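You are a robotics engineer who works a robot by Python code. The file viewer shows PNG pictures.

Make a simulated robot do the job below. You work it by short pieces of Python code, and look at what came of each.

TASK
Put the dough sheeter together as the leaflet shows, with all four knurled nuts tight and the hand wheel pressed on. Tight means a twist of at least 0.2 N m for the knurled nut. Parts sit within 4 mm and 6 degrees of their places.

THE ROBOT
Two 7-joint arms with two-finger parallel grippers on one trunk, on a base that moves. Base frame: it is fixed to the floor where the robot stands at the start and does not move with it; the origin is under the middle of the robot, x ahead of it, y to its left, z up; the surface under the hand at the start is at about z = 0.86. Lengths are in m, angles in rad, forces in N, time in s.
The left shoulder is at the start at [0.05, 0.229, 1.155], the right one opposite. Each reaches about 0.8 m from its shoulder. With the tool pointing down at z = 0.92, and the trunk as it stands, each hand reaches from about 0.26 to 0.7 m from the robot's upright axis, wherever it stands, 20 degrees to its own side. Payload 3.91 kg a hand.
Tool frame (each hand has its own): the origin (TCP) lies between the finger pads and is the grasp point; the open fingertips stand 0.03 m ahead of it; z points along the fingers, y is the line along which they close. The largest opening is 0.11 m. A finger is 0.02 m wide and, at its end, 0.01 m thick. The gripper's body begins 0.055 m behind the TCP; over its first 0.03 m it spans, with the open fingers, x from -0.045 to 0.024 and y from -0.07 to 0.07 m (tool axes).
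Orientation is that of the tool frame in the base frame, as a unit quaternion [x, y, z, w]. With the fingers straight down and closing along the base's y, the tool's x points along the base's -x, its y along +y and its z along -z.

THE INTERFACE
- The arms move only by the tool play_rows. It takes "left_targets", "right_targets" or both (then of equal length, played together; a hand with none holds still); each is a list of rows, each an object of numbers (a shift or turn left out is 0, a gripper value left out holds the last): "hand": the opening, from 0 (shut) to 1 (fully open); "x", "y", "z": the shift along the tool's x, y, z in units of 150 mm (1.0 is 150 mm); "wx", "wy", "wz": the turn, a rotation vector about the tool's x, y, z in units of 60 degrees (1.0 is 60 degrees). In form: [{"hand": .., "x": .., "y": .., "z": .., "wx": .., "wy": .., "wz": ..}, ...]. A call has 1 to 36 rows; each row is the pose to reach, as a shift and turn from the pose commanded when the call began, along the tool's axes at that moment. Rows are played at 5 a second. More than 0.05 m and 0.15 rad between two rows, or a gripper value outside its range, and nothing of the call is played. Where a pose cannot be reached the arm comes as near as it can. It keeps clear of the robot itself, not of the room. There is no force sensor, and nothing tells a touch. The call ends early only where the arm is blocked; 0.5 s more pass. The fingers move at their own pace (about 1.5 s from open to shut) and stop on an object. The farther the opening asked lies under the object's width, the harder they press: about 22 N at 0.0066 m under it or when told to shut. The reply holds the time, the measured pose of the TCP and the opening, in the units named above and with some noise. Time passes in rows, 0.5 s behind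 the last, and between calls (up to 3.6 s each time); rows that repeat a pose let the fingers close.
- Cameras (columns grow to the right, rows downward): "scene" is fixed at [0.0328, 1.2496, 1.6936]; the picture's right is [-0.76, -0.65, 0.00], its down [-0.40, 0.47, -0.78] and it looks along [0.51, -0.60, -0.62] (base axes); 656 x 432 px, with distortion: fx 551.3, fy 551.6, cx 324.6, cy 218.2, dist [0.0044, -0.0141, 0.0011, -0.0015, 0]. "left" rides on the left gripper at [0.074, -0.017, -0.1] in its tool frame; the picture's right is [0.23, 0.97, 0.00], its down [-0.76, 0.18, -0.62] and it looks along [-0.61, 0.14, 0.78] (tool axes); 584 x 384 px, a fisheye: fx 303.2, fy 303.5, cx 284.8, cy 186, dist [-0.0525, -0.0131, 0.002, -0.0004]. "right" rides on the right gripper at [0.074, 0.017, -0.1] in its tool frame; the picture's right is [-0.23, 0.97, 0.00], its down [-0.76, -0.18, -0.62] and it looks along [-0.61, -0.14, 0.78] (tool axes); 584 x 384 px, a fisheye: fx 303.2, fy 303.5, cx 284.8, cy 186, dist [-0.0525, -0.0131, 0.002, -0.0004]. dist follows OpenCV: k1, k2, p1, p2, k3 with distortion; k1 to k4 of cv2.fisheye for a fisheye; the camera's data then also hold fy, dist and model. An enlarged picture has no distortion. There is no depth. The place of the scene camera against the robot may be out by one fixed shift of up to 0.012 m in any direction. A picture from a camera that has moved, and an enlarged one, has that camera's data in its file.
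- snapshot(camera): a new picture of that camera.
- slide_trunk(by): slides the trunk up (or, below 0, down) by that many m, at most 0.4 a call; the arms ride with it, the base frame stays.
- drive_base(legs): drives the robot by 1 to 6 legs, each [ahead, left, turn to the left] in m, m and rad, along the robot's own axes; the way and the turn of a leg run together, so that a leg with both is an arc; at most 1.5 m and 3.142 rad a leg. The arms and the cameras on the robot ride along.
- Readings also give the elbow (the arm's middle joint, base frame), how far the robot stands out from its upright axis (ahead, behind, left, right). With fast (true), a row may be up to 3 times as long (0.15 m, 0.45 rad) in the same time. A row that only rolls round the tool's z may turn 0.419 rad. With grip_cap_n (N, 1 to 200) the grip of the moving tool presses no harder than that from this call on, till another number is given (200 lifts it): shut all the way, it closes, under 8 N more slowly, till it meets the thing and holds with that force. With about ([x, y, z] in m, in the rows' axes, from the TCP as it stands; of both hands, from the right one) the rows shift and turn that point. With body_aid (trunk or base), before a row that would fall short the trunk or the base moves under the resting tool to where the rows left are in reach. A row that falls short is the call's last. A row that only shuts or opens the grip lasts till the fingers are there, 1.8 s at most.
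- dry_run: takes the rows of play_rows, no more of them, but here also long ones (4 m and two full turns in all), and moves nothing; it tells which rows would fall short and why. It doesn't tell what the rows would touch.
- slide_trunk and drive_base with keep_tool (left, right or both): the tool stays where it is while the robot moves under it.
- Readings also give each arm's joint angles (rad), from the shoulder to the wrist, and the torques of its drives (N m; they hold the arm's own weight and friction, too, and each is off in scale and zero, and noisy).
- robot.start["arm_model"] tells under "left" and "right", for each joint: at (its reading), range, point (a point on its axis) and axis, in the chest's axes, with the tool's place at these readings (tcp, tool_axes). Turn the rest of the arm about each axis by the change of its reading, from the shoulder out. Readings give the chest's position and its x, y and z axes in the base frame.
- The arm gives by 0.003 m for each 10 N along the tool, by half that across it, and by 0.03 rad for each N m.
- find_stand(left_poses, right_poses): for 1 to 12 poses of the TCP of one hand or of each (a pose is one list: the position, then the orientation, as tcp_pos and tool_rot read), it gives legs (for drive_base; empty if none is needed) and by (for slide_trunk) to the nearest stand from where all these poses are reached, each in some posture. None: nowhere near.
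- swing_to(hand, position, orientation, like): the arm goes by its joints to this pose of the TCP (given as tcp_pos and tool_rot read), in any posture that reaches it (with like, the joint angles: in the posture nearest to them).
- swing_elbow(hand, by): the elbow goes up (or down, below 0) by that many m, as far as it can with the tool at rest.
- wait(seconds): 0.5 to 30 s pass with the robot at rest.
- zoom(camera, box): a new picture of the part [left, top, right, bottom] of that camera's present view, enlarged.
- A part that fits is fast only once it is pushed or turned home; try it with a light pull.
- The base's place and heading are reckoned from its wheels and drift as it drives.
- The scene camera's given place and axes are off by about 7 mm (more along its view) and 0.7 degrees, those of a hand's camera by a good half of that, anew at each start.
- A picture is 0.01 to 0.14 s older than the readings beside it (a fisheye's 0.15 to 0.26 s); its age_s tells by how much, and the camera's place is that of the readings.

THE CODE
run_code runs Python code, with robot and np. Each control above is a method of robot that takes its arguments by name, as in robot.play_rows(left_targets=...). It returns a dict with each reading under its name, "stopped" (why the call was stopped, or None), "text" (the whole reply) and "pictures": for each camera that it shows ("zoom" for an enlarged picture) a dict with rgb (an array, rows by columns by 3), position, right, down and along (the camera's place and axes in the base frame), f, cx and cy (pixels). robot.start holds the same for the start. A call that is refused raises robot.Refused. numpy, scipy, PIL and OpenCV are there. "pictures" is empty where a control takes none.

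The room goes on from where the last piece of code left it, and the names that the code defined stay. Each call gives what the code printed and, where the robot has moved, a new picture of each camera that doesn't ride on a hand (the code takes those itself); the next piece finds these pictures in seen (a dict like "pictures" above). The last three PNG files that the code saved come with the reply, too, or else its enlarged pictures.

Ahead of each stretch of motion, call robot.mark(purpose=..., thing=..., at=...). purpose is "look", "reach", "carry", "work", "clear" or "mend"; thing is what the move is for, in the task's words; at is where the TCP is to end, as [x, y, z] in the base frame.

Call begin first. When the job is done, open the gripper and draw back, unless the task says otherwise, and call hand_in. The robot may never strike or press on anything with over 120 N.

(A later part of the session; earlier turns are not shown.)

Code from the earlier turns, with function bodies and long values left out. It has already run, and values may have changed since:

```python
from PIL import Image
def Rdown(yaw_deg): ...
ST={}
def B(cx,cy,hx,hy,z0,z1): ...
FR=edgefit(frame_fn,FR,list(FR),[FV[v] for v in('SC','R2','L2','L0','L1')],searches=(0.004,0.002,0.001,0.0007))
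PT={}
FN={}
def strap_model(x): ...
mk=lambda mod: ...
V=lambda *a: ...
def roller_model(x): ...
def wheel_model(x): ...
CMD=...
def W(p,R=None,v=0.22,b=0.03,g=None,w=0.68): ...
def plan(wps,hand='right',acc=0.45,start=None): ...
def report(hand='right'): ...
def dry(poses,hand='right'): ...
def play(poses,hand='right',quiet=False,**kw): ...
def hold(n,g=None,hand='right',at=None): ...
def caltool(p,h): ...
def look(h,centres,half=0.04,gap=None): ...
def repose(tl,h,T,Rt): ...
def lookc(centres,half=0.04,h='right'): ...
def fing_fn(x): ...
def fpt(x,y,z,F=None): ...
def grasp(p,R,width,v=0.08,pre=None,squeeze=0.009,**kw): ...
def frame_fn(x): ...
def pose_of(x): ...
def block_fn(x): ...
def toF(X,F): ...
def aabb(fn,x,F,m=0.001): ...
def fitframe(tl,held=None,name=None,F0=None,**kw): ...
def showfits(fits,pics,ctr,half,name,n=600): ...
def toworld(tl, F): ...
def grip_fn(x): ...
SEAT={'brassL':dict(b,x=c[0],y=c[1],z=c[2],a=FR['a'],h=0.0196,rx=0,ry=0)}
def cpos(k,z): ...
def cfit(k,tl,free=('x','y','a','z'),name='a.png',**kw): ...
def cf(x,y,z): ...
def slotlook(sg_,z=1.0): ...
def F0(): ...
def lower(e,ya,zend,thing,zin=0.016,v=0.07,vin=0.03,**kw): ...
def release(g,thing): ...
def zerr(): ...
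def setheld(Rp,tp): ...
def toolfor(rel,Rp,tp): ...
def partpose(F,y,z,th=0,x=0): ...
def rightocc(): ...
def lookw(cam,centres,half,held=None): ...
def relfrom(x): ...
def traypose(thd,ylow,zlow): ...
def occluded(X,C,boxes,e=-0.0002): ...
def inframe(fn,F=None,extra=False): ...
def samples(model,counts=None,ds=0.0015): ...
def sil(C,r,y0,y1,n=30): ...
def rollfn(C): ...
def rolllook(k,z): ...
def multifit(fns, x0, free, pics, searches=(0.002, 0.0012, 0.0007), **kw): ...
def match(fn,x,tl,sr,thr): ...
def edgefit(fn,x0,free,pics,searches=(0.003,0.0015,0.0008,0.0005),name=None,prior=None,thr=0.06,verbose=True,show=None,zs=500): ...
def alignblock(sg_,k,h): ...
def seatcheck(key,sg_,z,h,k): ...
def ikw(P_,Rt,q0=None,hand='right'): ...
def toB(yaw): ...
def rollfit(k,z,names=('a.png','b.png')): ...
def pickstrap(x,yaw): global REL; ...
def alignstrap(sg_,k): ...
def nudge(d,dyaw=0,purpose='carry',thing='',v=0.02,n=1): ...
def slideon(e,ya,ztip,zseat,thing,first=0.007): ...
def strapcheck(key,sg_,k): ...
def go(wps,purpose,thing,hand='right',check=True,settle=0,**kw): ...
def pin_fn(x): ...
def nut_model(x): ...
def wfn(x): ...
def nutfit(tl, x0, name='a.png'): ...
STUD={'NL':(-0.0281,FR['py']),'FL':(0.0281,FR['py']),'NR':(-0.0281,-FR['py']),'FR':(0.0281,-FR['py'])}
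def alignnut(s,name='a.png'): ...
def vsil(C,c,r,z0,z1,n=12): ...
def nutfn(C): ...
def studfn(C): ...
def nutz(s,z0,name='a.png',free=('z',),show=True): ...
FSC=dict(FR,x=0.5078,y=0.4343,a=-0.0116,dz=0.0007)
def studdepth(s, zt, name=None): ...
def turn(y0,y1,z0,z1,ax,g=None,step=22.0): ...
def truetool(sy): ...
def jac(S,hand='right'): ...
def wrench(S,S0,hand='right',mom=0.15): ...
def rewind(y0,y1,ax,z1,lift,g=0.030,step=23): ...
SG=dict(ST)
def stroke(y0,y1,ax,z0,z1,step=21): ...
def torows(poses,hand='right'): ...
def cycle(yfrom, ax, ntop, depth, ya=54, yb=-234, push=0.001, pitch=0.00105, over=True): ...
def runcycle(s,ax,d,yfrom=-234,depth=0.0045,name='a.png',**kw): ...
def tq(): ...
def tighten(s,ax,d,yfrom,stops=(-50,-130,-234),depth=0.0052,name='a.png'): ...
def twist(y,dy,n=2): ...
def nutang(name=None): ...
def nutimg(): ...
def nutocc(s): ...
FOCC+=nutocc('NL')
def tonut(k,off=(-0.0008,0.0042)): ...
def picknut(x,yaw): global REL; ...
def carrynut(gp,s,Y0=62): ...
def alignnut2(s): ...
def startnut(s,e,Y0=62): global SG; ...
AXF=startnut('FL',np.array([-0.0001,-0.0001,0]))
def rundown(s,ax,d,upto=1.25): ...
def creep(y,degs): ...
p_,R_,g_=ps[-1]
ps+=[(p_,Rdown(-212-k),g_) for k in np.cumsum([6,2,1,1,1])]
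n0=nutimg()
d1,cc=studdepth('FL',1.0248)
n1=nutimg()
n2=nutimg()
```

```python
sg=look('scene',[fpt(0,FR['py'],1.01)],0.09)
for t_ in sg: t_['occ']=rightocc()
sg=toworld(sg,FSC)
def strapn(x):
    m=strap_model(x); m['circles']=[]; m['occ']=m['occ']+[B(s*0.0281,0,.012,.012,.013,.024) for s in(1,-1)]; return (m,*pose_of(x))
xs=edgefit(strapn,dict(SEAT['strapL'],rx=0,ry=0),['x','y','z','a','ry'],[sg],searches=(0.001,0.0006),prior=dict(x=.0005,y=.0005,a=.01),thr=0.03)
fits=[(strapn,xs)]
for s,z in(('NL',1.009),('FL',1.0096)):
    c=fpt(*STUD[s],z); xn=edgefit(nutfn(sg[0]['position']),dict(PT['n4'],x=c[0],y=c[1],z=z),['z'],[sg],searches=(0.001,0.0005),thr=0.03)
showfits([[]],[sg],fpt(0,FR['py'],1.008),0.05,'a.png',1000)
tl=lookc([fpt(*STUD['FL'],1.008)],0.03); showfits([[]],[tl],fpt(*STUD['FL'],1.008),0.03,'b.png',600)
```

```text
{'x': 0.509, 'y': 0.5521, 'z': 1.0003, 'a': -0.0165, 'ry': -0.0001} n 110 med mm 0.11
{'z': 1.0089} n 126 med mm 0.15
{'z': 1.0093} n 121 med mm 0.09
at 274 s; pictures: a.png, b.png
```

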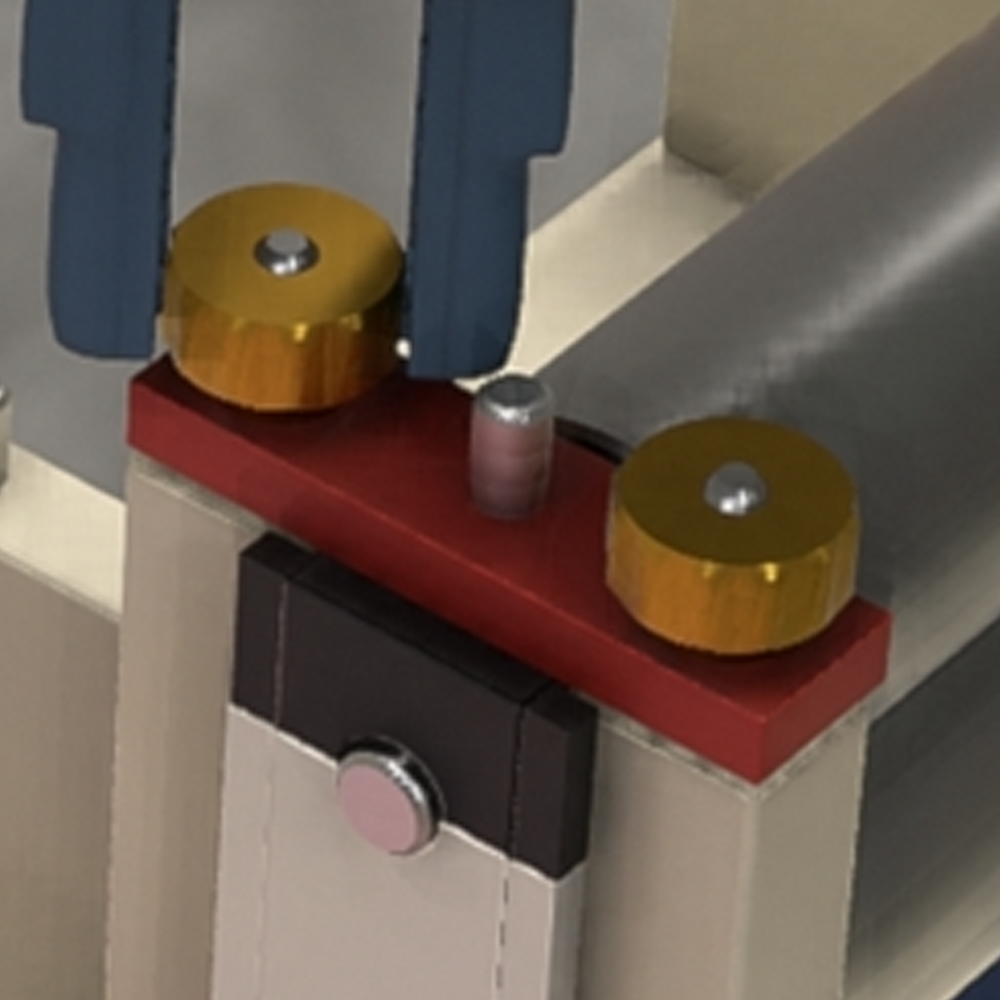

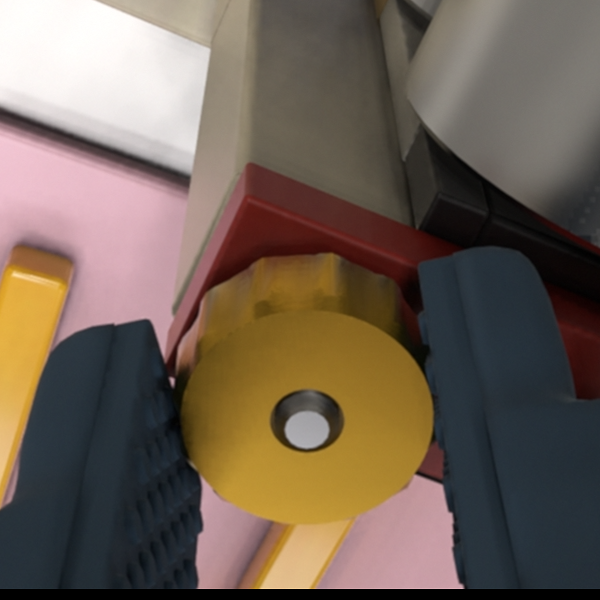

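```python
tl=lookc([fpt(0.033,FR['py'],1.003),fpt(0.0,FR['py'],1.003),fpt(-0.03,FR['py'],1.003)],0.025)+lookc([fpt(0.028,FR['py'],0.95),fpt(0.09,0.09,0.94),fpt(-0.09,0.09,0.94),fpt(0,-FR['py'],0.99)],0.05)
F=fitframe(tl,F0=F0()); tw=toworld(tl,F)
lg=lookw('left',[fpt(-0.02,FR['py'],1.0),fpt(-0.08,0.09,0.94),fpt(-0.08,-0.09,0.94),fpt(0,-FR['py'],1.0)],0.045)
xs=edgefit(strapn,dict(xs),['x','y','z','a','ry','rx'],[sg,tw,lg],searches=(0.001,0.0006,0.0004),thr=0.03)
showfits([(strapn,xs),(frame_fn,FR)],[tw,lg],fpt(0.0,FR['py'],1.003),0.05,'a.png',800)
```

```text
{'x': 0.5049, 'y': 0.4374, 'a': -0.0256, 'dz': 0.0003, 'rx': 0.0005, 'ry': -0.001} n 640 med mm 0.13
{'x': 0.5096, 'y': 0.4359, 'a': -0.0091, 'dz': -0.0002, 'rx': -0.0023, 'ry': 0.002} n 845 med mm 0.15
{'x': 0.5092, 'y': 0.5518, 'z': 1.0002, 'a': -0.0127, 'ry': -0.0031, 'rx': 0.0134} n 253 med mm 0.10
at 274 s; pictures: a.png
```

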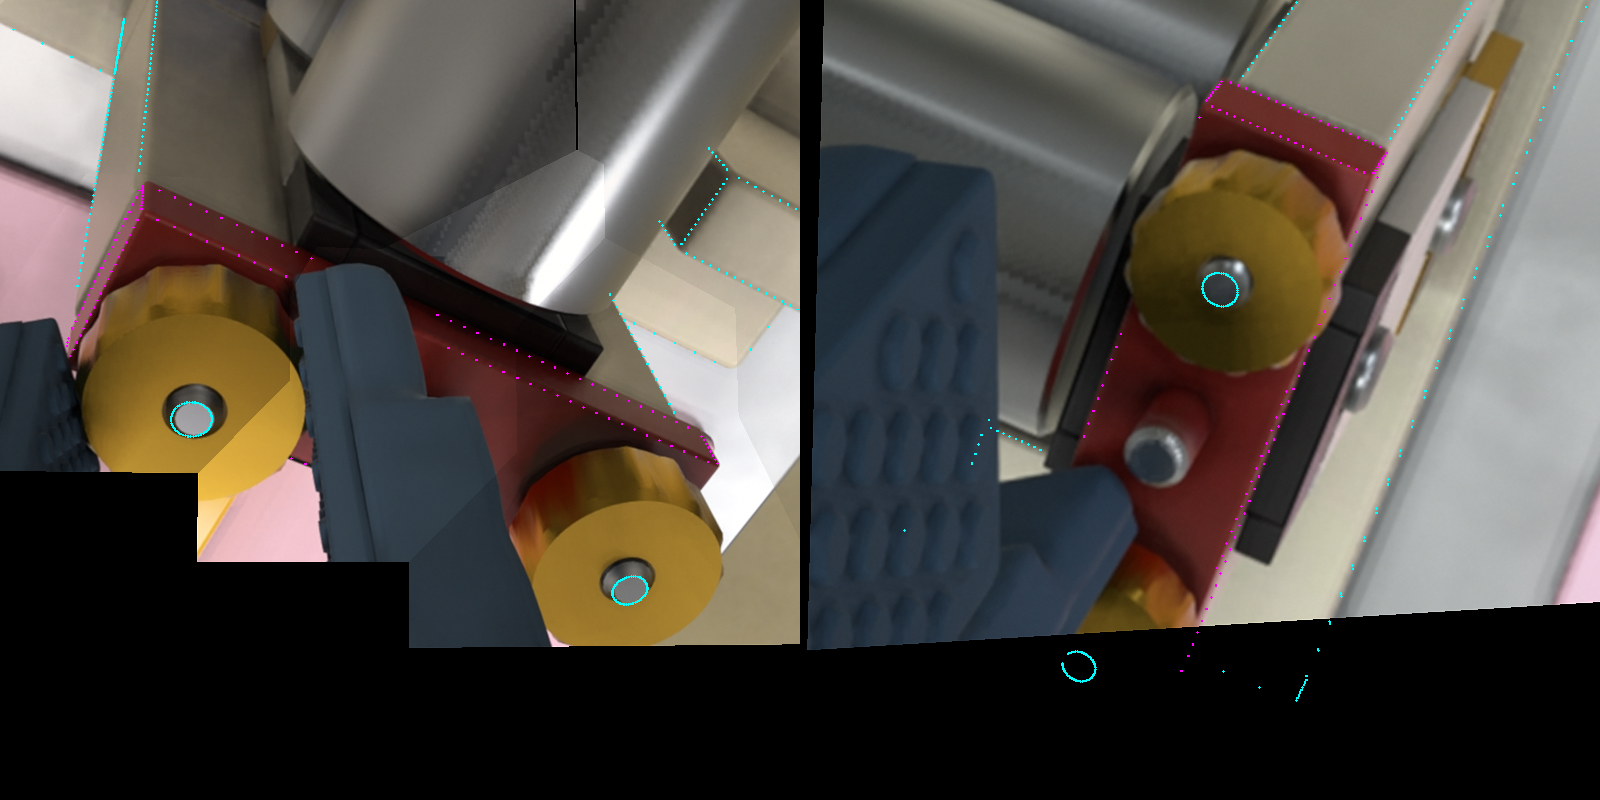

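```python
FOCC+=nutocc('FL')
def tonut(k,off=(-0.0019,0.005)):
    p0,R0_,_=CMD['right']; c=np.array([PT[k]['x']+off[0],PT[k]['y']+off[1],0.928]); y0=np.degrees(np.arctan2(-R0_[1,0],-R0_[0,0])); y0=y0-360 if y0>90 else y0
    f=lambda t:Rdown(y0+(-90-y0)*t)
    wps=[W([p0[0],p0[1],1.095],v=0.15,b=0.022)]
    if p0[1]>0.45: wps+=[W([0.53,0.27,1.10],f(0.35),b=0.08)]
    wps+=[W([0.53,-0.05,1.06],f(0.7),b=0.1),W(c+[0,0.012,0.075],Rdown(-90),b=0.035),W(c,v=0.1)]
    go(wps,'reach','knurled nut',settle=1)
    tl=lookc([c-[0,0,0.053]],0.045); return nutfit(tl,dict(PT[k],x=c[0],y=c[1]),None),tl
release(0.030,'knurled nut')
x,tl=tonut('n2')
showfits([(FN['nut'],x)],[tl],[x['x'],x['y'],0.873],0.05,'a.png',650)
```

```text
t 274.6 tcp [0.5365 0.5545 1.0496] err mm [ 0.2  0.9 -0.2] mrad [-0.1 -4.5 -0.5] gap 0.0297 q [1.6, -0.286, -1.714, 0.892, -1.456, 1.471, 2.429] tau [14.82, 0.74, 4.09, -0.36, 0.18, -0.09, -0.03] cz 1.2603 stopped None
t 280.7 tcp [ 0.5402 -0.3701  0.9285] err mm [-1.3  1.4  0.5] mrad [-1.4 -1.4 -0. ] gap 0.0297 q [1.494, 1.67, -2.107, 0.986, -1.196, 1.075, -2.058] tau [2.27, 1.3, 3.39, -1.72, 0.28, -0.18, -0.14] cz 1.2629 stopped None
hole [ 0.5415 -0.3714  0.8803] 0.003393813879652493 0.9391804130416945 shift mm [0.1 0.  0. ]
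at 281 s; pictures: scene, a.png
```

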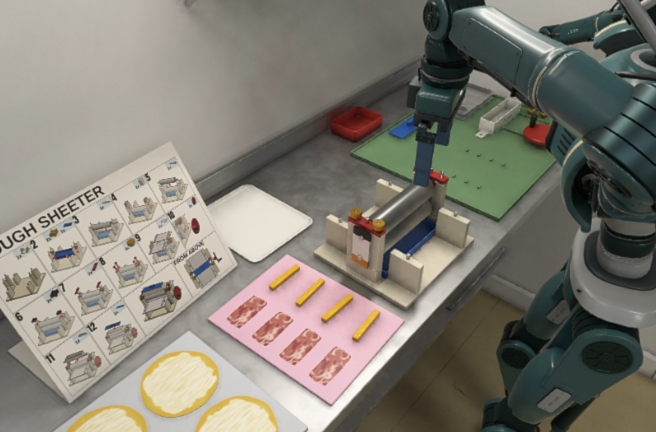

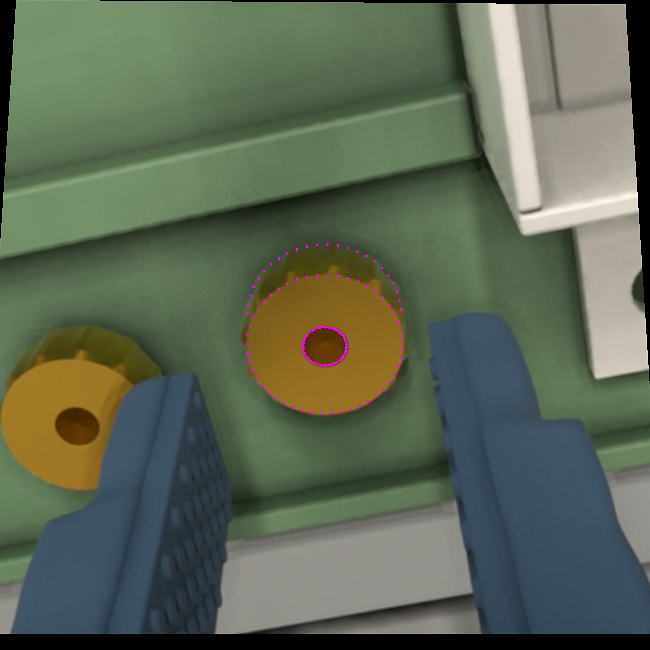

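```python
import inspect
print(CMD['right'], x)
from PIL import Image
Image.fromarray(robot.snapshot(camera='right')['pictures']['right']['rgb']).save('a.png')
```

```text
[array([ 0.5415, -0.3715,  0.928 ]), array([[-0.,  1.,  0.],
       [ 1.,  0.,  0.],
       [ 0.,  0., -1.]]), 0.03] {'x': np.float64(0.5415175256693402), 'y': np.float64(-0.3714148770814772), 'z': 0.865, 'a': 0, 'h': 0.0153, 'r1': 0.0115, 'r': 0.012, 'hc': 0.005, 'rc': 0.008}
at 281 s; pictures: a.png
```

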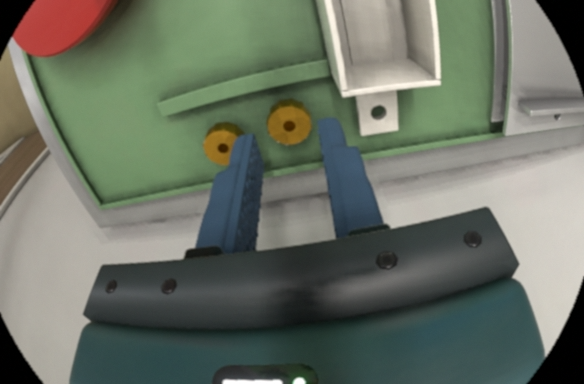

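```python
robot.mark(purpose='reach',thing='knurled nut',at=[x['x'],x['y'],0.905])
gp=picknut(x,-90); s='FR'
carrynut(gp,s)
e=alignnut2(s)
```

```text
t 282.2 tcp [ 0.5408 -0.369   0.9041] err mm [-1.   1.3 -0.7] mrad [ 0.  0. -0.] gap 0.024 q [1.44, 1.609, -2.192, 0.937, -1.065, 0.99, -2.103] tau [3.17, 3.11, 3.02, -2.0, 0.21, -0.12, -0.09] cz 1.2628 stopped None
t 288.2 tcp [0.5333 0.318  1.071 ] err mm [-0.   1.4  0.5] mrad [ 0.   0.  -2.6] gap 0.024 q [1.546, 0.538, -1.553, 1.911, -1.59, 1.583, -2.553] tau [12.93, 0.26, 5.74, 0.77, 0.13, -0.18, -0.05] cz 1.2654 stopped None
{'x': 0.5343, 'y': 0.3173} n 110 med mm 0.14
in hand (tool axes) mm [-1.1  -0.51 39.8 ]
{'x': 0.5076, 'y': 0.4378, 'a': -0.0152, 'dz': -0.001, 'rx': -0.0003, 'ry': -0.0033} n 479 med mm 0.10
hand: nut in frame [ 0.0005 -0.0015  1.0315]
{'x': 0.508, 'y': 0.4336, 'a': -0.0121, 'dz': 0.0, 'rx': -0.001, 'ry': -0.0005} n 863 med mm 0.18
{'x': 0.5095, 'y': 0.4358, 'a': -0.009, 'dz': -0.0001, 'rx': -0.0021, 'ry': 0.0018} n 974 med mm 0.14
{'x': 0.535, 'y': 0.3131, 'z': 1.0326} n 141 med mm 0.13
joint [ 0.0001 -0.002   1.0326]
at 288 s; pictures: scene, a.png
```

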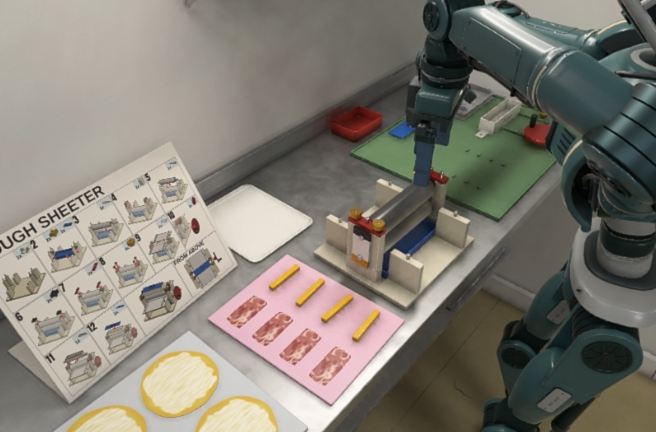

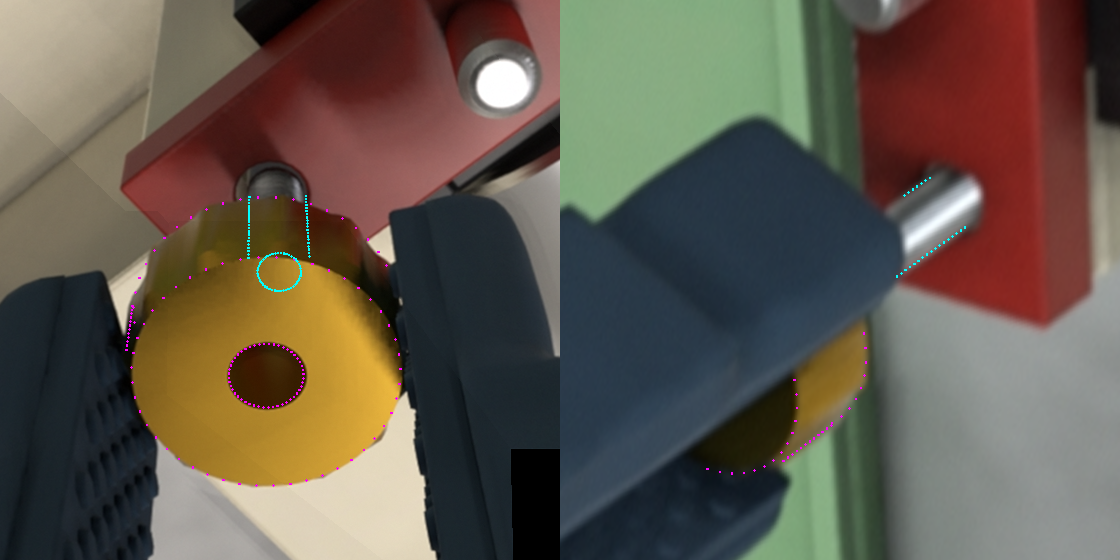

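```python
e=np.array([0.0004,-0.0016,1.0315])
ax=startnut(s,e); print(ax)
d1,cc=studdepth(s,1.027,'a.png')
```

```text
t 289.5 tcp [0.5331 0.3196 1.0613] err mm [0.2 1.4 0.3] mrad [ 1.  -1.7 -2.6] gap 0.024 q [1.531, 0.532, -1.566, 1.908, -1.613, 1.567, -2.552] tau [12.49, -0.01, 5.58, 0.62, 0.43, -0.09, -0.14] cz 1.2654 stopped None
t 293.4 tcp [0.5335 0.3192 1.0518] err mm [0.6 1.  1. ] mrad [ 0.9 -2.7 -1.8] gap 0.024 q [1.429, 0.531, -1.478, 1.908, -1.681, 1.628, 2.608] tau [11.24, 0.58, 4.79, 1.07, 0.39, -0.22, -0.03] cz 1.2649 stopped None
wrench [-0.28  0.18 -3.19  0.08 -0.06 -0.11]
[0.5329 0.3182]
nut top (cmd frame) [0.5329 0.3186 1.028 ] off tool axis mm [-0.3 -0.2 22.8] stud tip over top mm -1.70 score 1.46
at 293 s; pictures: scene, a.png
```

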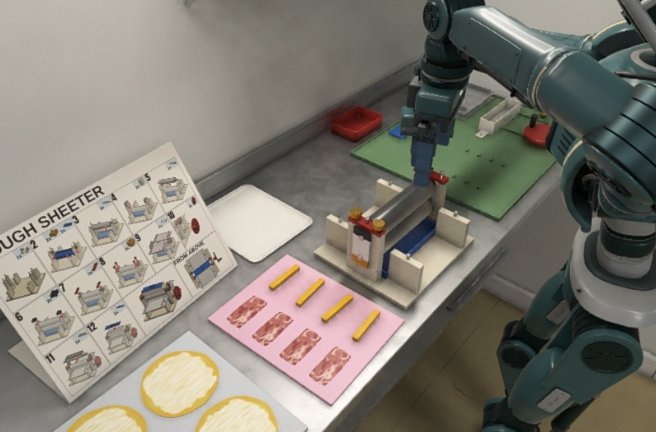

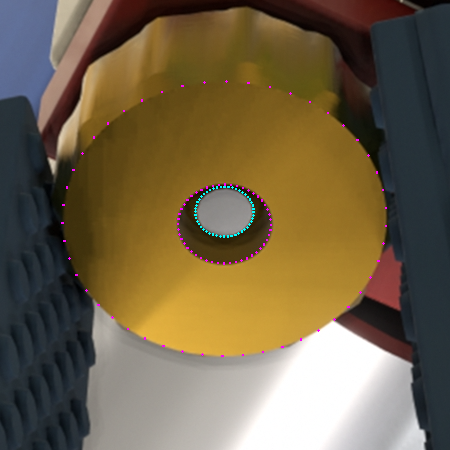

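```python
d1=rundown(s,ax,d1,0.00115)
```

```text
t 300.7 tcp [0.5329 0.3202 1.0537] err mm [-0.   2.   1.2] mrad [-3.6 -2.7 -6.3] gap 0.0225 q [1.428, 0.527, -1.466, 1.904, -1.677, 1.646, 2.609] tau [11.52, 0.31, 4.76, 1.19, 0.56, -0.24, -0.03] cz 1.2608 stopped None
wrench [-1.05  0.23 -2.57  0.07 -0.04 -0.11]
nut top (cmd frame) [0.5327 0.3187 1.0272] off tool axis mm [-0.6 -0.1 25.3] stud tip over top mm -1.00 score 1.41
t 307.9 tcp [0.5346 0.3191 1.0526] err mm [1.7 0.9 0.8] mrad [-3.6 -2.7 -0. ] gap 0.0242 q [1.396, 0.524, -1.435, 1.904, -1.7, 1.67, 2.602] tau [11.37, -1.01, 5.07, 1.39, 0.49, -0.63, -0.03] cz 1.2619 stopped None
wrench [-1.37  2.72 -2.88  0.01 -0.12 -0.11]
nut top (cmd frame) [0.5325 0.319  1.0268] off tool axis mm [-0.9 -0.1 25. ] stud tip over top mm -0.10 score 1.37
t 315.2 tcp [0.5344 0.3185 1.0518] err mm [1.5 0.3 0.9] mrad [-7.2 -5.3 -4.5] gap 0.0225 q [1.382, 0.524, -1.422, 1.906, -1.714, 1.681, 2.606] tau [11.93, -1.65, 4.8, 1.8, 0.7, -0.91, -0.04] cz 1.2625 stopped None
wrench [-2.56  4.01 -2.56  0.02 -0.12 -0.1 ]
nut top (cmd frame) [0.532  0.3198 1.0256] off tool axis mm [-1.9 -0.2 25.3] stud tip over top mm 0.70 score 1.24
t 322.4 tcp [0.5319 0.3199 1.051 ] err mm [-1.   1.7  0.9] mrad [ 0.9 -2.7  4.4] gap 0.0227 q [1.347, 0.52, -1.391, 1.906, -1.735, 1.695, 2.594] tau [11.32, 0.02, 4.94, 1.18, 0.24, -0.22, -0.03] cz 1.2644 stopped None
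wrench [-0.12  0.66 -2.95  0.02 -0.15 -0.11]
nut top (cmd frame) [0.5332 0.3182 1.0252] off tool axis mm [ 0.1 -0.2 24.9] stud tip over top mm 1.40 score 1.07
at 322 s; pictures: scene, a.png
```

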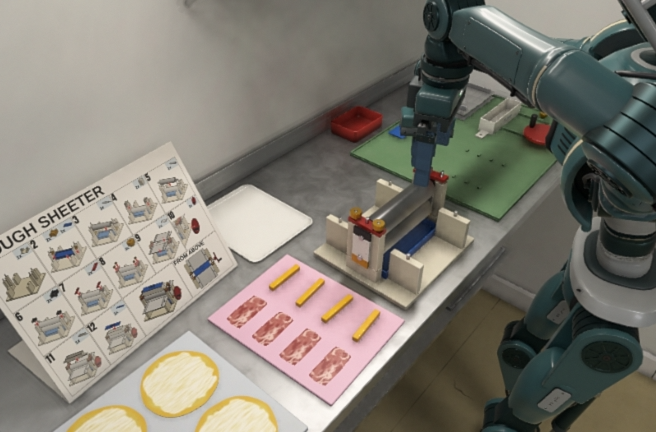

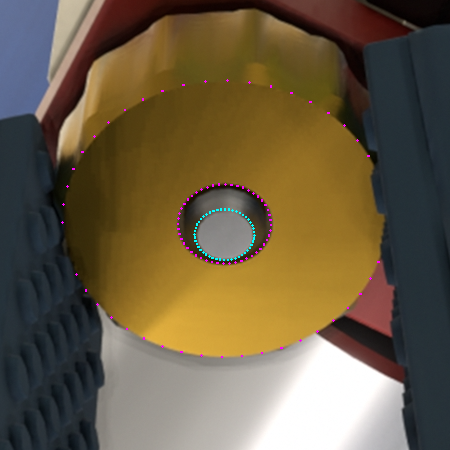

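```python
d1,y=tighten(s,ax,d1,-234)
```

```text
t 328.5 tcp [0.5329 0.3188 1.0506] err mm [-0.   0.6  1.4] mrad [-1.8  0.8  6.2] gap 0.0227 q [1.433, 0.531, -1.492, 1.904, -1.679, 1.618, -0.611] tau [12.57, 0.37, 5.34, 1.18, 0.23, 0.04, 0.09] cz 1.2639 stopped None
t 330.1 tcp [0.5328 0.3183 1.0496] err mm [-0.1  0.1  0.6] mrad [-7.1  1.1  5.4] gap 0.0228 q [1.382, 0.525, -1.435, 1.904, -1.709, 1.667, 0.777] tau [12.68, -0.64, 6.26, 0.81, 0.15, -0.77, 0.13] cz 1.2639 stopped None
t 331.8 tcp [0.5325 0.3202 1.0483] err mm [-0.4  2.  -0.4] mrad [ 0.9 -2.7  8.9] gap 0.0236 q [1.319, 0.517, -1.36, 1.909, -1.752, 1.721, 2.587] tau [12.55, 2.11, 5.09, 1.57, 0.21, 0.44, 0.17] cz 1.2619 stopped None
yaw -234 J7 torque 0.17
nut top (cmd frame) [0.5335 0.3178 1.0249] off tool axis mm [ 0.6 -0.2 23.8] stud tip over top mm 2.20 score 1.03
at 332 s; pictures: scene, a.png
```

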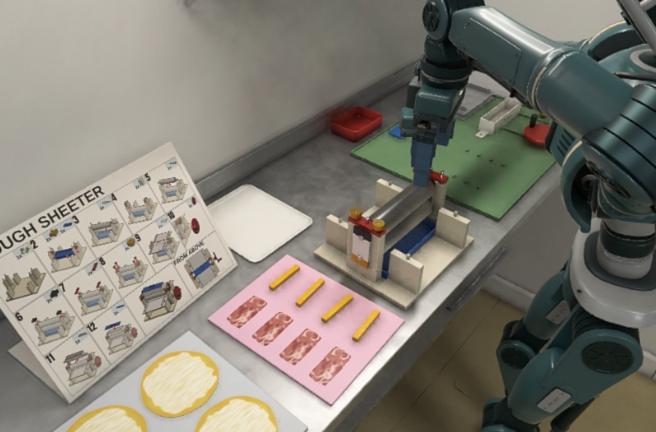

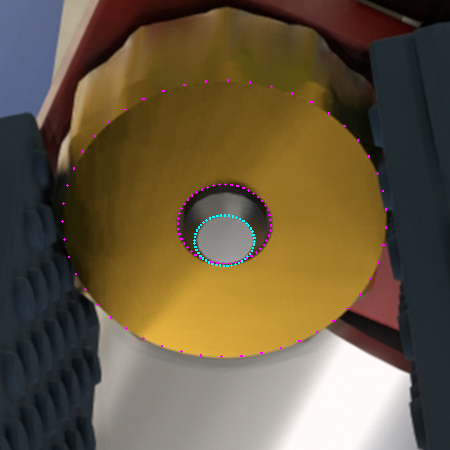

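```python
print(robot.start['arm_model']['right'] if not isinstance(robot.start['arm_model']['right'],dict) else {k:(v if k!='joints' else [j['range'] for j in v]) for k,v in robot.start['arm_model']['right'].items() if k in('joints','range')})
a0=nutimg()
robot.mark(purpose='work',thing='knurled nut',at=[float(k) for k in CMD['right'][0]])
play(creep(y,[1.5,1.5,1,1,1])); y-=6
a1=nutimg(); print('tq',tq())
Image.fromarray(np.hstack([a0,a1])).save('a.png')
```

```text
{'range': [[-1.15192, 2.96706], [-0.40143, 2.56563], [-2.56563, 2.56563], [0.03491, 2.51327], [-2.86234, 2.86234], [-2.00713, 2.00713], [-3.00197, 3.00197]]}
t 333.1 tcp [0.5329 0.32   1.0484] err mm [-0.   1.8 -0.3] mrad [0.  0.  7.2] gap 0.0239 q [1.314, 0.513, -1.353, 1.906, -1.754, 1.726, 2.69] tau [12.18, 0.51, 5.4, 1.42, 0.21, 0.03, 0.17] cz 1.2619 stopped None
tq 0.17
at 333 s; pictures: scene, a.png
```

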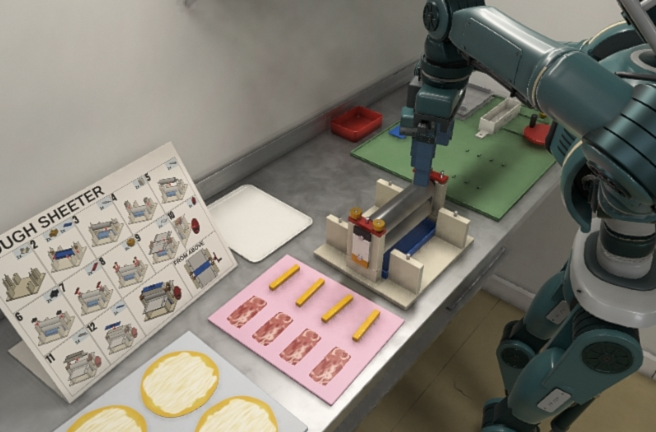

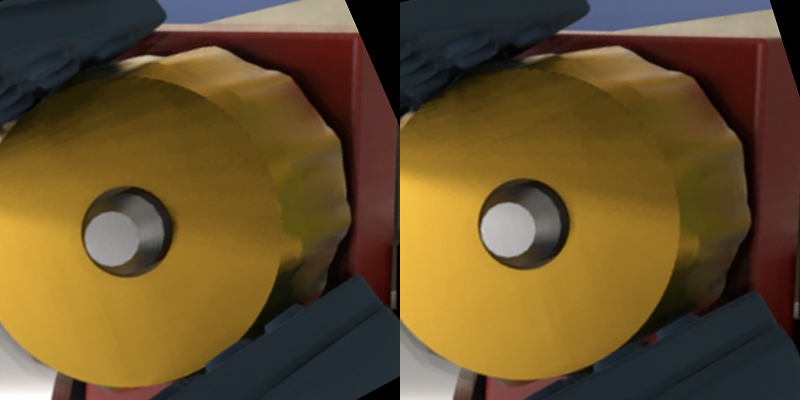

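```python
a2=nutimg()
im=Image.fromarray(np.hstack([a0,a1,a2])).resize((1800,600),Image.BICUBIC); im.save('a.png')
```

```text
at 333 s; pictures: a.png
```

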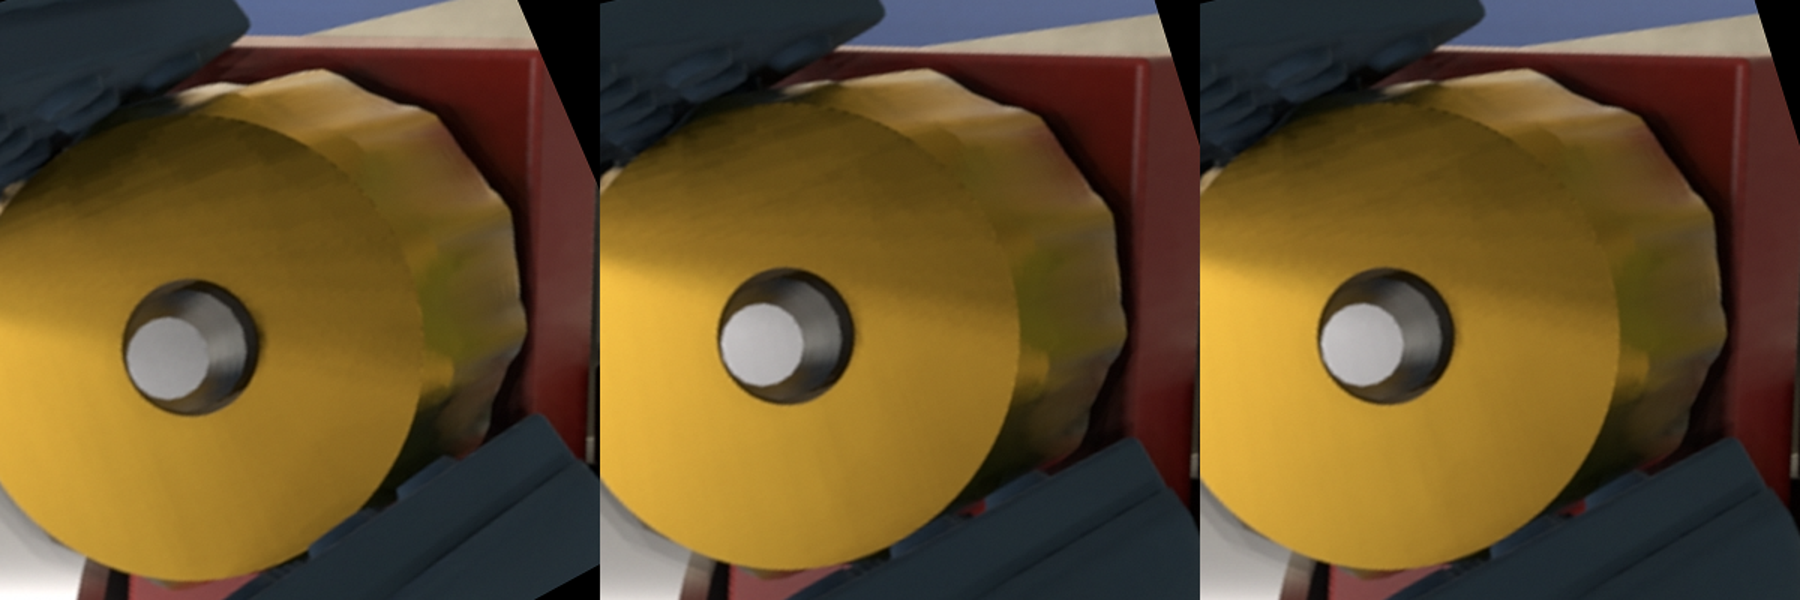

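```python
release(0.030,'knurled nut'); FOCC+=nutocc(s)
x,tl=tonut('n3'); print(x)
showfits([(FN['nut'],x)],[tl],np.array([x['x'],x['y'],0.875]),0.04,'a.png',600)
```

```text
t 333.6 tcp [0.5327 0.3186 1.049 ] err mm [-0.2  0.4  0.3] mrad [-1.  -1.7 -1.8] gap 0.0299 q [1.314, 0.515, -1.353, 1.908, -1.754, 1.728, 2.7] tau [12.58, 0.19, 5.41, 1.17, 0.16, -0.11, -0.05] cz 1.2619 stopped None
t 339.6 tcp [ 0.5019 -0.3758  0.9281] err mm [0.3 0.5 0.1] mrad [-0.   2.8  2.8] gap 0.0299 q [1.22, 1.773, -1.908, 1.107, -1.155, 1.014, -2.077] tau [1.1, 5.55, 3.9, -2.02, 0.21, -0.12, -0.05] cz 1.2618 stopped None
hole [ 0.502  -0.3757  0.8803] 0.0033792114488966816 0.9242344177823254 shift mm [0.4 0.6 0. ]
{'x': np.float64(0.5019872888829103), 'y': np.float64(-0.37572526360744746), 'z': 0.865, 'a': 0, 'h': 0.0153, 'r1': 0.0115, 'r': 0.012, 'hc': 0.005, 'rc': 0.008}
at 340 s; pictures: scene, a.png
```

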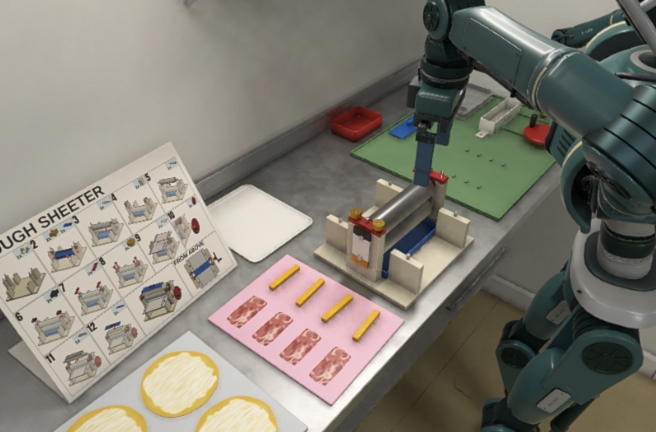

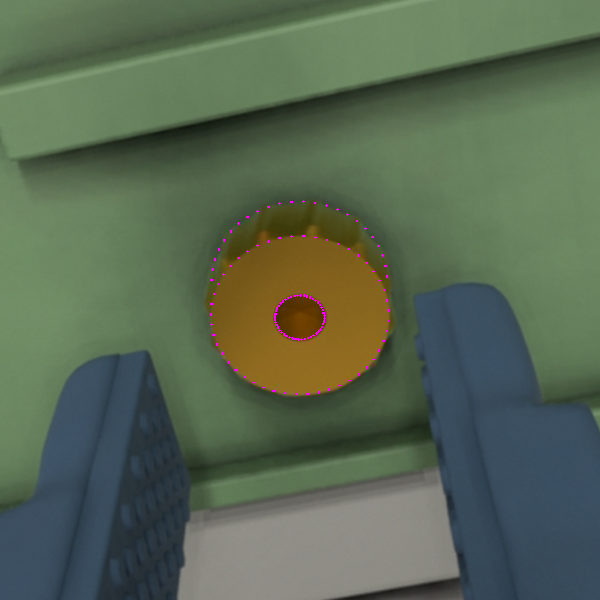

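```python
WV2=lookc([[0.448,-0.232,0.89],[0.487,-0.24,0.92]],0.075)
robot.mark(purpose='reach',thing='knurled nut',at=[float(x['x']),float(x['y']),0.905])
gp=picknut(x,-90); s='NR'
WV3=lookc([[0.448,-0.232,0.89],[0.487,-0.24,0.92]],0.075)
D0=np.array([-0.0019,0.0031])
carrynut(gp,s)
e=alignnut2(s)
```

```text
t 341.1 tcp [ 0.5031 -0.3745  0.9064] err mm [0.8 0.1 1.6] mrad [0.  0.  2.8] gap 0.0228 q [1.204, 1.719, -1.988, 1.063, -1.072, 0.944, -2.11] tau [1.76, 6.36, 3.24, -1.93, 0.18, -0.09, -0.08] cz 1.2618 stopped None
t 347.1 tcp [0.4761 0.3192 1.0702] err mm [-0.7  0.4 -0.3] mrad [-1.7 -1.  -4.4] gap 0.0225 q [1.41, 0.494, -1.41, 2.075, -1.655, 1.714, -2.36] tau [11.78, 1.02, 5.23, 1.21, 0.13, -0.18, -0.09] cz 1.2628 stopped None
{'x': 0.4774, 'y': 0.3194} n 100 med mm 0.13
in hand (tool axes) mm [-0.83 -0.31 39.8 ]
{'x': 0.5084, 'y': 0.4378, 'a': -0.0118, 'dz': -0.0004, 'rx': -0.0004, 'ry': -0.0038} n 540 med mm 0.09
hand: nut in frame [-0.0013 -0.0003  1.0312]
{'x': 0.5081, 'y': 0.4336, 'a': -0.0118, 'dz': -0.0, 'rx': -0.0012, 'ry': -0.0003} n 868 med mm 0.15
{'x': 0.5096, 'y': 0.4358, 'a': -0.009, 'dz': -0.0004, 'rx': -0.0027, 'ry': 0.0023} n 931 med mm 0.12
{'x': 0.4772, 'y': 0.3152, 'z': 1.0318} n 156 med mm 0.13
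joint [-0.0015 -0.0005  1.0318]
at 347 s; pictures: scene, a.png
```

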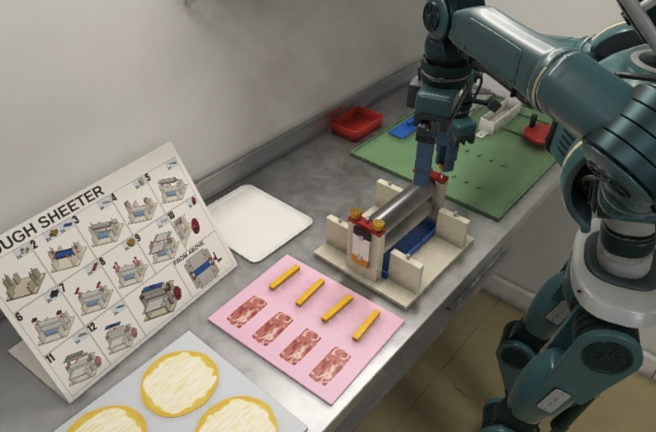

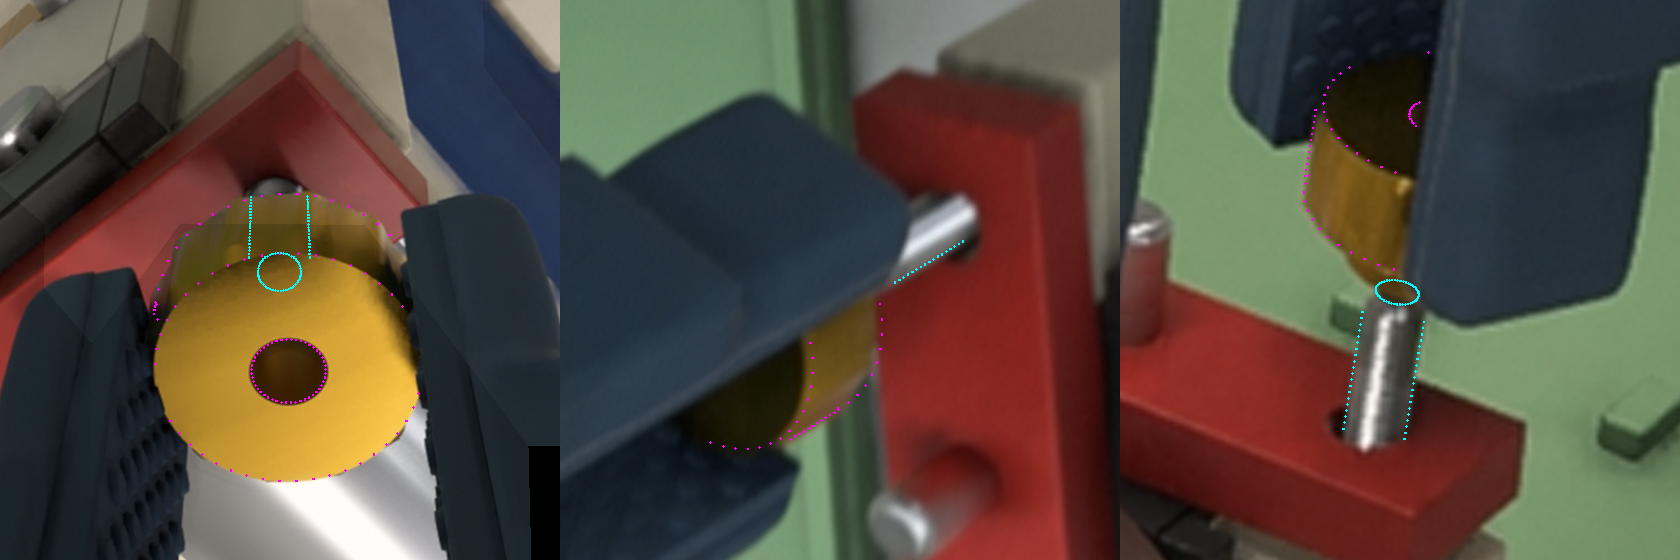

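```python
e=np.array([-0.0014,-0.0004,1.0313])
ax=startnut(s,e); print(ax)
if ax is not None:
    d1,cc=studdepth(s,1.027,'a.png')
    if -0.0023<d1<-0.001: d1=rundown(s,ax,d1,0.00115)
```

```text
t 348.4 tcp [0.4769 0.3206 1.0604] err mm [-1.3  1.4 -0.6] mrad [-1.7 -1.  -4.4] gap 0.0225 q [1.395, 0.494, -1.428, 2.068, -1.679, 1.698, -2.368] tau [11.82, 0.91, 5.19, 0.99, 0.13, -0.21, -0.14] cz 1.2628 stopped None
t 352.3 tcp [0.4764 0.32   1.0512] err mm [-1.8  0.8  0.4] mrad [ 0.   4.5 -0. ] gap 0.0225 q [1.293, 0.487, -1.353, 2.07, -1.745, 1.759, 2.777] tau [11.38, 1.18, 4.8, 0.31, -0.23, 0.1, -0.07] cz 1.2626 stopped None
wrench [ 1.84 -0.67 -1.94 -0.06 -0.05 -0.07]
[0.4782 0.3192]
nut top (cmd frame) [0.4782 0.3193 1.0277] off tool axis mm [-0.1 -0.1 23.1] stud tip over top mm -1.80 score 1.12
t 359.6 tcp [0.4787 0.3195 1.0532] err mm [0.5 0.3 0.6] mrad [-4.5  0.  -0. ] gap 0.0226 q [1.279, 0.483, -1.337, 2.068, -1.756, 1.778, 2.775] tau [10.7, -0.77, 4.83, 0.91, -0.09, -0.83, -0.01] cz 1.264 stopped None
wrench [-0.6   3.88 -3.3  -0.07 -0.11 -0.13]
nut top (cmd frame) [0.4773 0.3206 1.0276] off tool axis mm [-1.6 -0.1 25. ] stud tip over top mm -1.10 score 1.17
t 366.8 tcp [0.479  0.3192 1.0527] err mm [ 0.8 -0.   0.8] mrad [-8.9  0.1 -1.8] gap 0.0226 q [1.311, 0.489, -1.377, 2.066, -1.74, 1.747, 2.779] tau [10.45, -0.8, 5.03, 1.23, 0.4, -1.29, -0.03] cz 1.264 stopped None
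wrench [-2.72  4.95 -2.91  0.02  0.04 -0.11]
nut top (cmd frame) [0.477  0.3208 1.0267] off tool axis mm [-2.   0.  25.2] stud tip over top mm -0.30 score 1.15
t 374.1 tcp [0.4789 0.32   1.0505] err mm [ 0.7  0.8 -0.6] mrad [-2.7 -0.9 -1.8] gap 0.0226 q [1.295, 0.489, -1.358, 2.07, -1.749, 1.758, 2.777] tau [11.16, -0.95, 5.06, 0.91, -0.11, -0.89, 0.06] cz 1.2635 stopped None
wrench [-0.7   4.27 -2.34 -0.08 -0.13 -0.2 ]
nut top (cmd frame) [0.4781 0.32   1.027 ] off tool axis mm [-0.6 -0.4 24.1] stud tip over top mm 1.80 score 0.89
odd advance 0.0020999999999999964
at 374 s; pictures: scene, a.png
```

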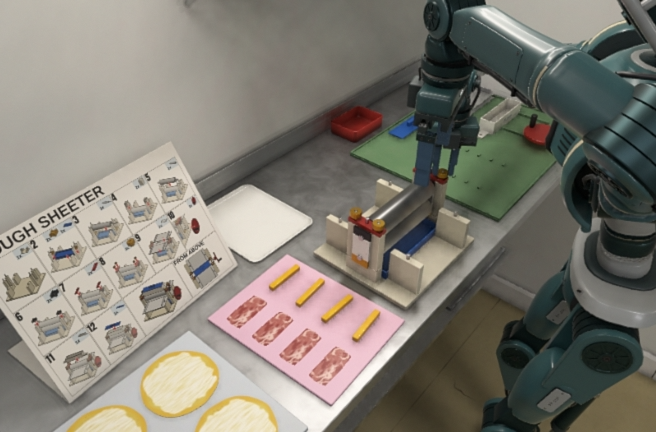

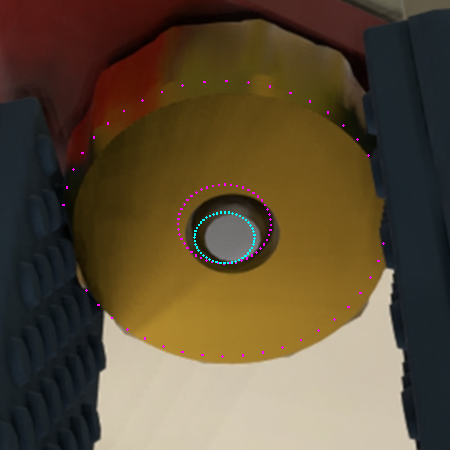

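```python
for zt in (1.0275,1.028):
    d2,cc=studdepth(s,zt,'a.png')
```

```text
nut top (cmd frame) [0.4771 0.3208 1.0263] off tool axis mm [-1.9 -0.1 24.8] stud tip over top mm 0.50 score 1.16
nut top (cmd frame) [0.4771 0.3208 1.0264] off tool axis mm [-1.9 -0.1 24.7] stud tip over top mm 0.50 score 1.15
at 374 s; pictures: a.png
```

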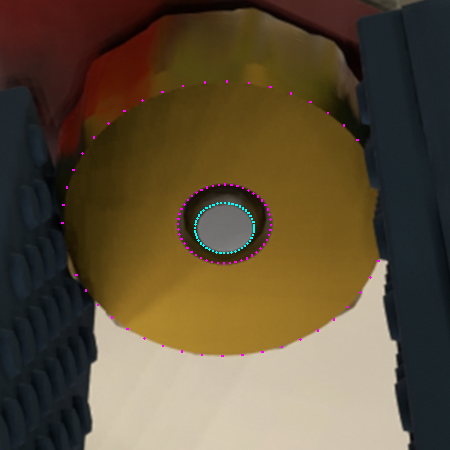

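```python
d1=0.0005
d1,y=tighten(s,ax,d1,-234)
```

```text
t 379.8 tcp [0.4788 0.3193 1.0489] err mm [ 0.6  0.1 -1.2] mrad [-2.8  3.5 -1. ] gap 0.0226 q [1.396, 0.504, -1.471, 2.066, -1.695, 1.658, -0.422] tau [11.49, 0.17, 5.96, 0.92, -0.03, -0.94, 0.08] cz 1.2644 stopped None
t 381.1 tcp [0.4767 0.32   1.0509] err mm [-1.5  0.8  1. ] mrad [-3.5  2.8  2.8] gap 0.0226 q [1.335, 0.494, -1.408, 2.068, -1.728, 1.716, 0.965] tau [12.01, -0.76, 5.87, 0.56, -0.46, -0.86, 0.11] cz 1.2644 stopped None
t 382.7 tcp [0.4772 0.3204 1.0499] err mm [-1.   1.2  0.3] mrad [1.8 3.6 8.9] gap 0.0226 q [1.306, 0.492, -1.375, 2.07, -1.744, 1.737, 2.772] tau [11.92, 1.17, 5.48, 0.15, -0.3, 0.2, 0.12] cz 1.2628 stopped None
yaw -234 J7 torque 0.12
nut top (cmd frame) [0.4781 0.3194 1.0256] off tool axis mm [-0.2 -0.1 24. ] stud tip over top mm 1.20 score 1.02
at 383 s; pictures: scene, a.png
```

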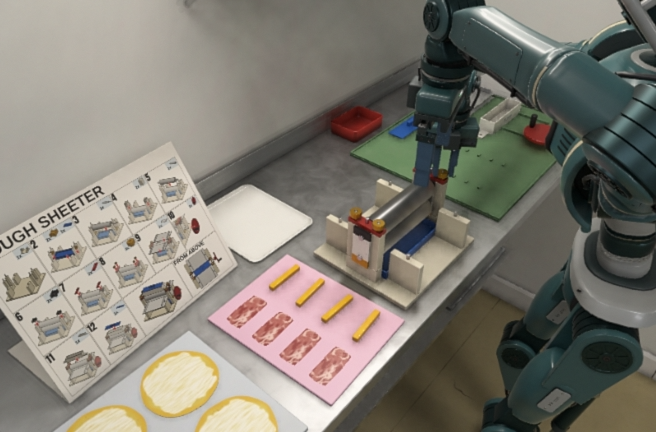

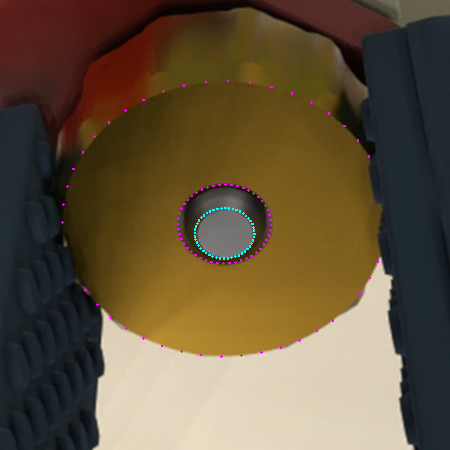

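```python
d1,y=tighten(s,ax,d1,-234)
```

```text
t 388.4 tcp [0.4786 0.3192 1.0488] err mm [ 0.4 -0.  -0.6] mrad [-4.6  4.3  3.5] gap 0.024 q [1.403, 0.501, -1.48, 2.065, -1.691, 1.653, -0.424] tau [12.09, 1.12, 5.82, 0.74, -0.27, -0.44, 0.05] cz 1.2644 stopped None
t 389.9 tcp [0.4774 0.3217 1.0512] err mm [-0.8  2.5  2. ] mrad [ 3.5 -2.8  7.2] gap 0.0238 q [1.354, 0.499, -1.431, 2.07, -1.724, 1.689, 0.962] tau [11.56, 1.16, 5.27, 1.2, 0.13, -0.15, 0.13] cz 1.2646 stopped None
t 391.4 tcp [0.4776 0.3202 1.0483] err mm [-0.6  1.  -0.6] mrad [-2.7  3.6  1.8] gap 0.0242 q [1.262, 0.482, -1.342, 2.065, -1.772, 1.772, 2.768] tau [12.04, -0.03, 5.42, 0.79, -0.2, -0.41, 0.01] cz 1.2656 stopped None
yaw -234 J7 torque 0.01
nut top (cmd frame) [0.4778 0.3199 1.0253] off tool axis mm [-0.8 -0.1 23.6] stud tip over top mm 1.40 score 1.01
at 391 s; pictures: scene, a.png
```

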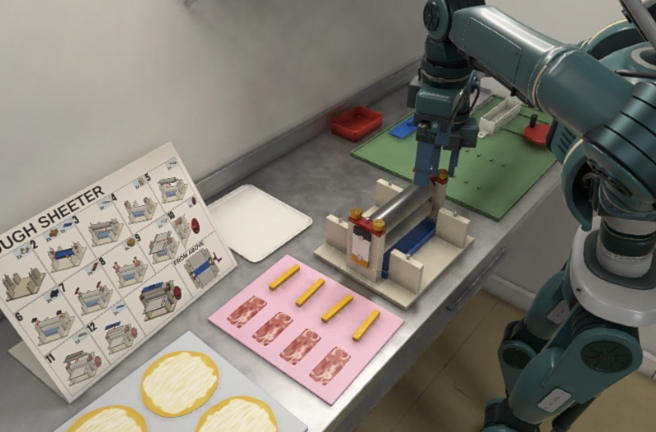

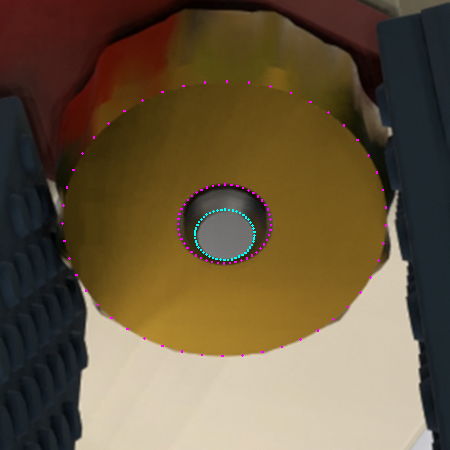

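```python
a0=nutimg()
robot.mark(purpose='work',thing='knurled nut',at=[float(k) for k in CMD['right'][0]])
play(creep(y,[1.5,1.5,1,1,1])); y-=6
a1=nutimg(); print('tq',tq())
Image.fromarray(np.hstack([a0,a1])).resize((1200,600),Image.BICUBIC).save('a.png')
```

```text
t 392.8 tcp [0.4775 0.3202 1.0482] err mm [-0.7  1.  -0.7] mrad [-2.7 -0.7 -0. ] gap 0.0236 q [1.255, 0.482, -1.337, 2.066, -1.778, 1.777, 2.875] tau [11.98, -0.01, 5.82, 0.78, -0.25, -0.34, -0.06] cz 1.2656 stopped None
tq -0.06
at 393 s; pictures: scene, a.png
```

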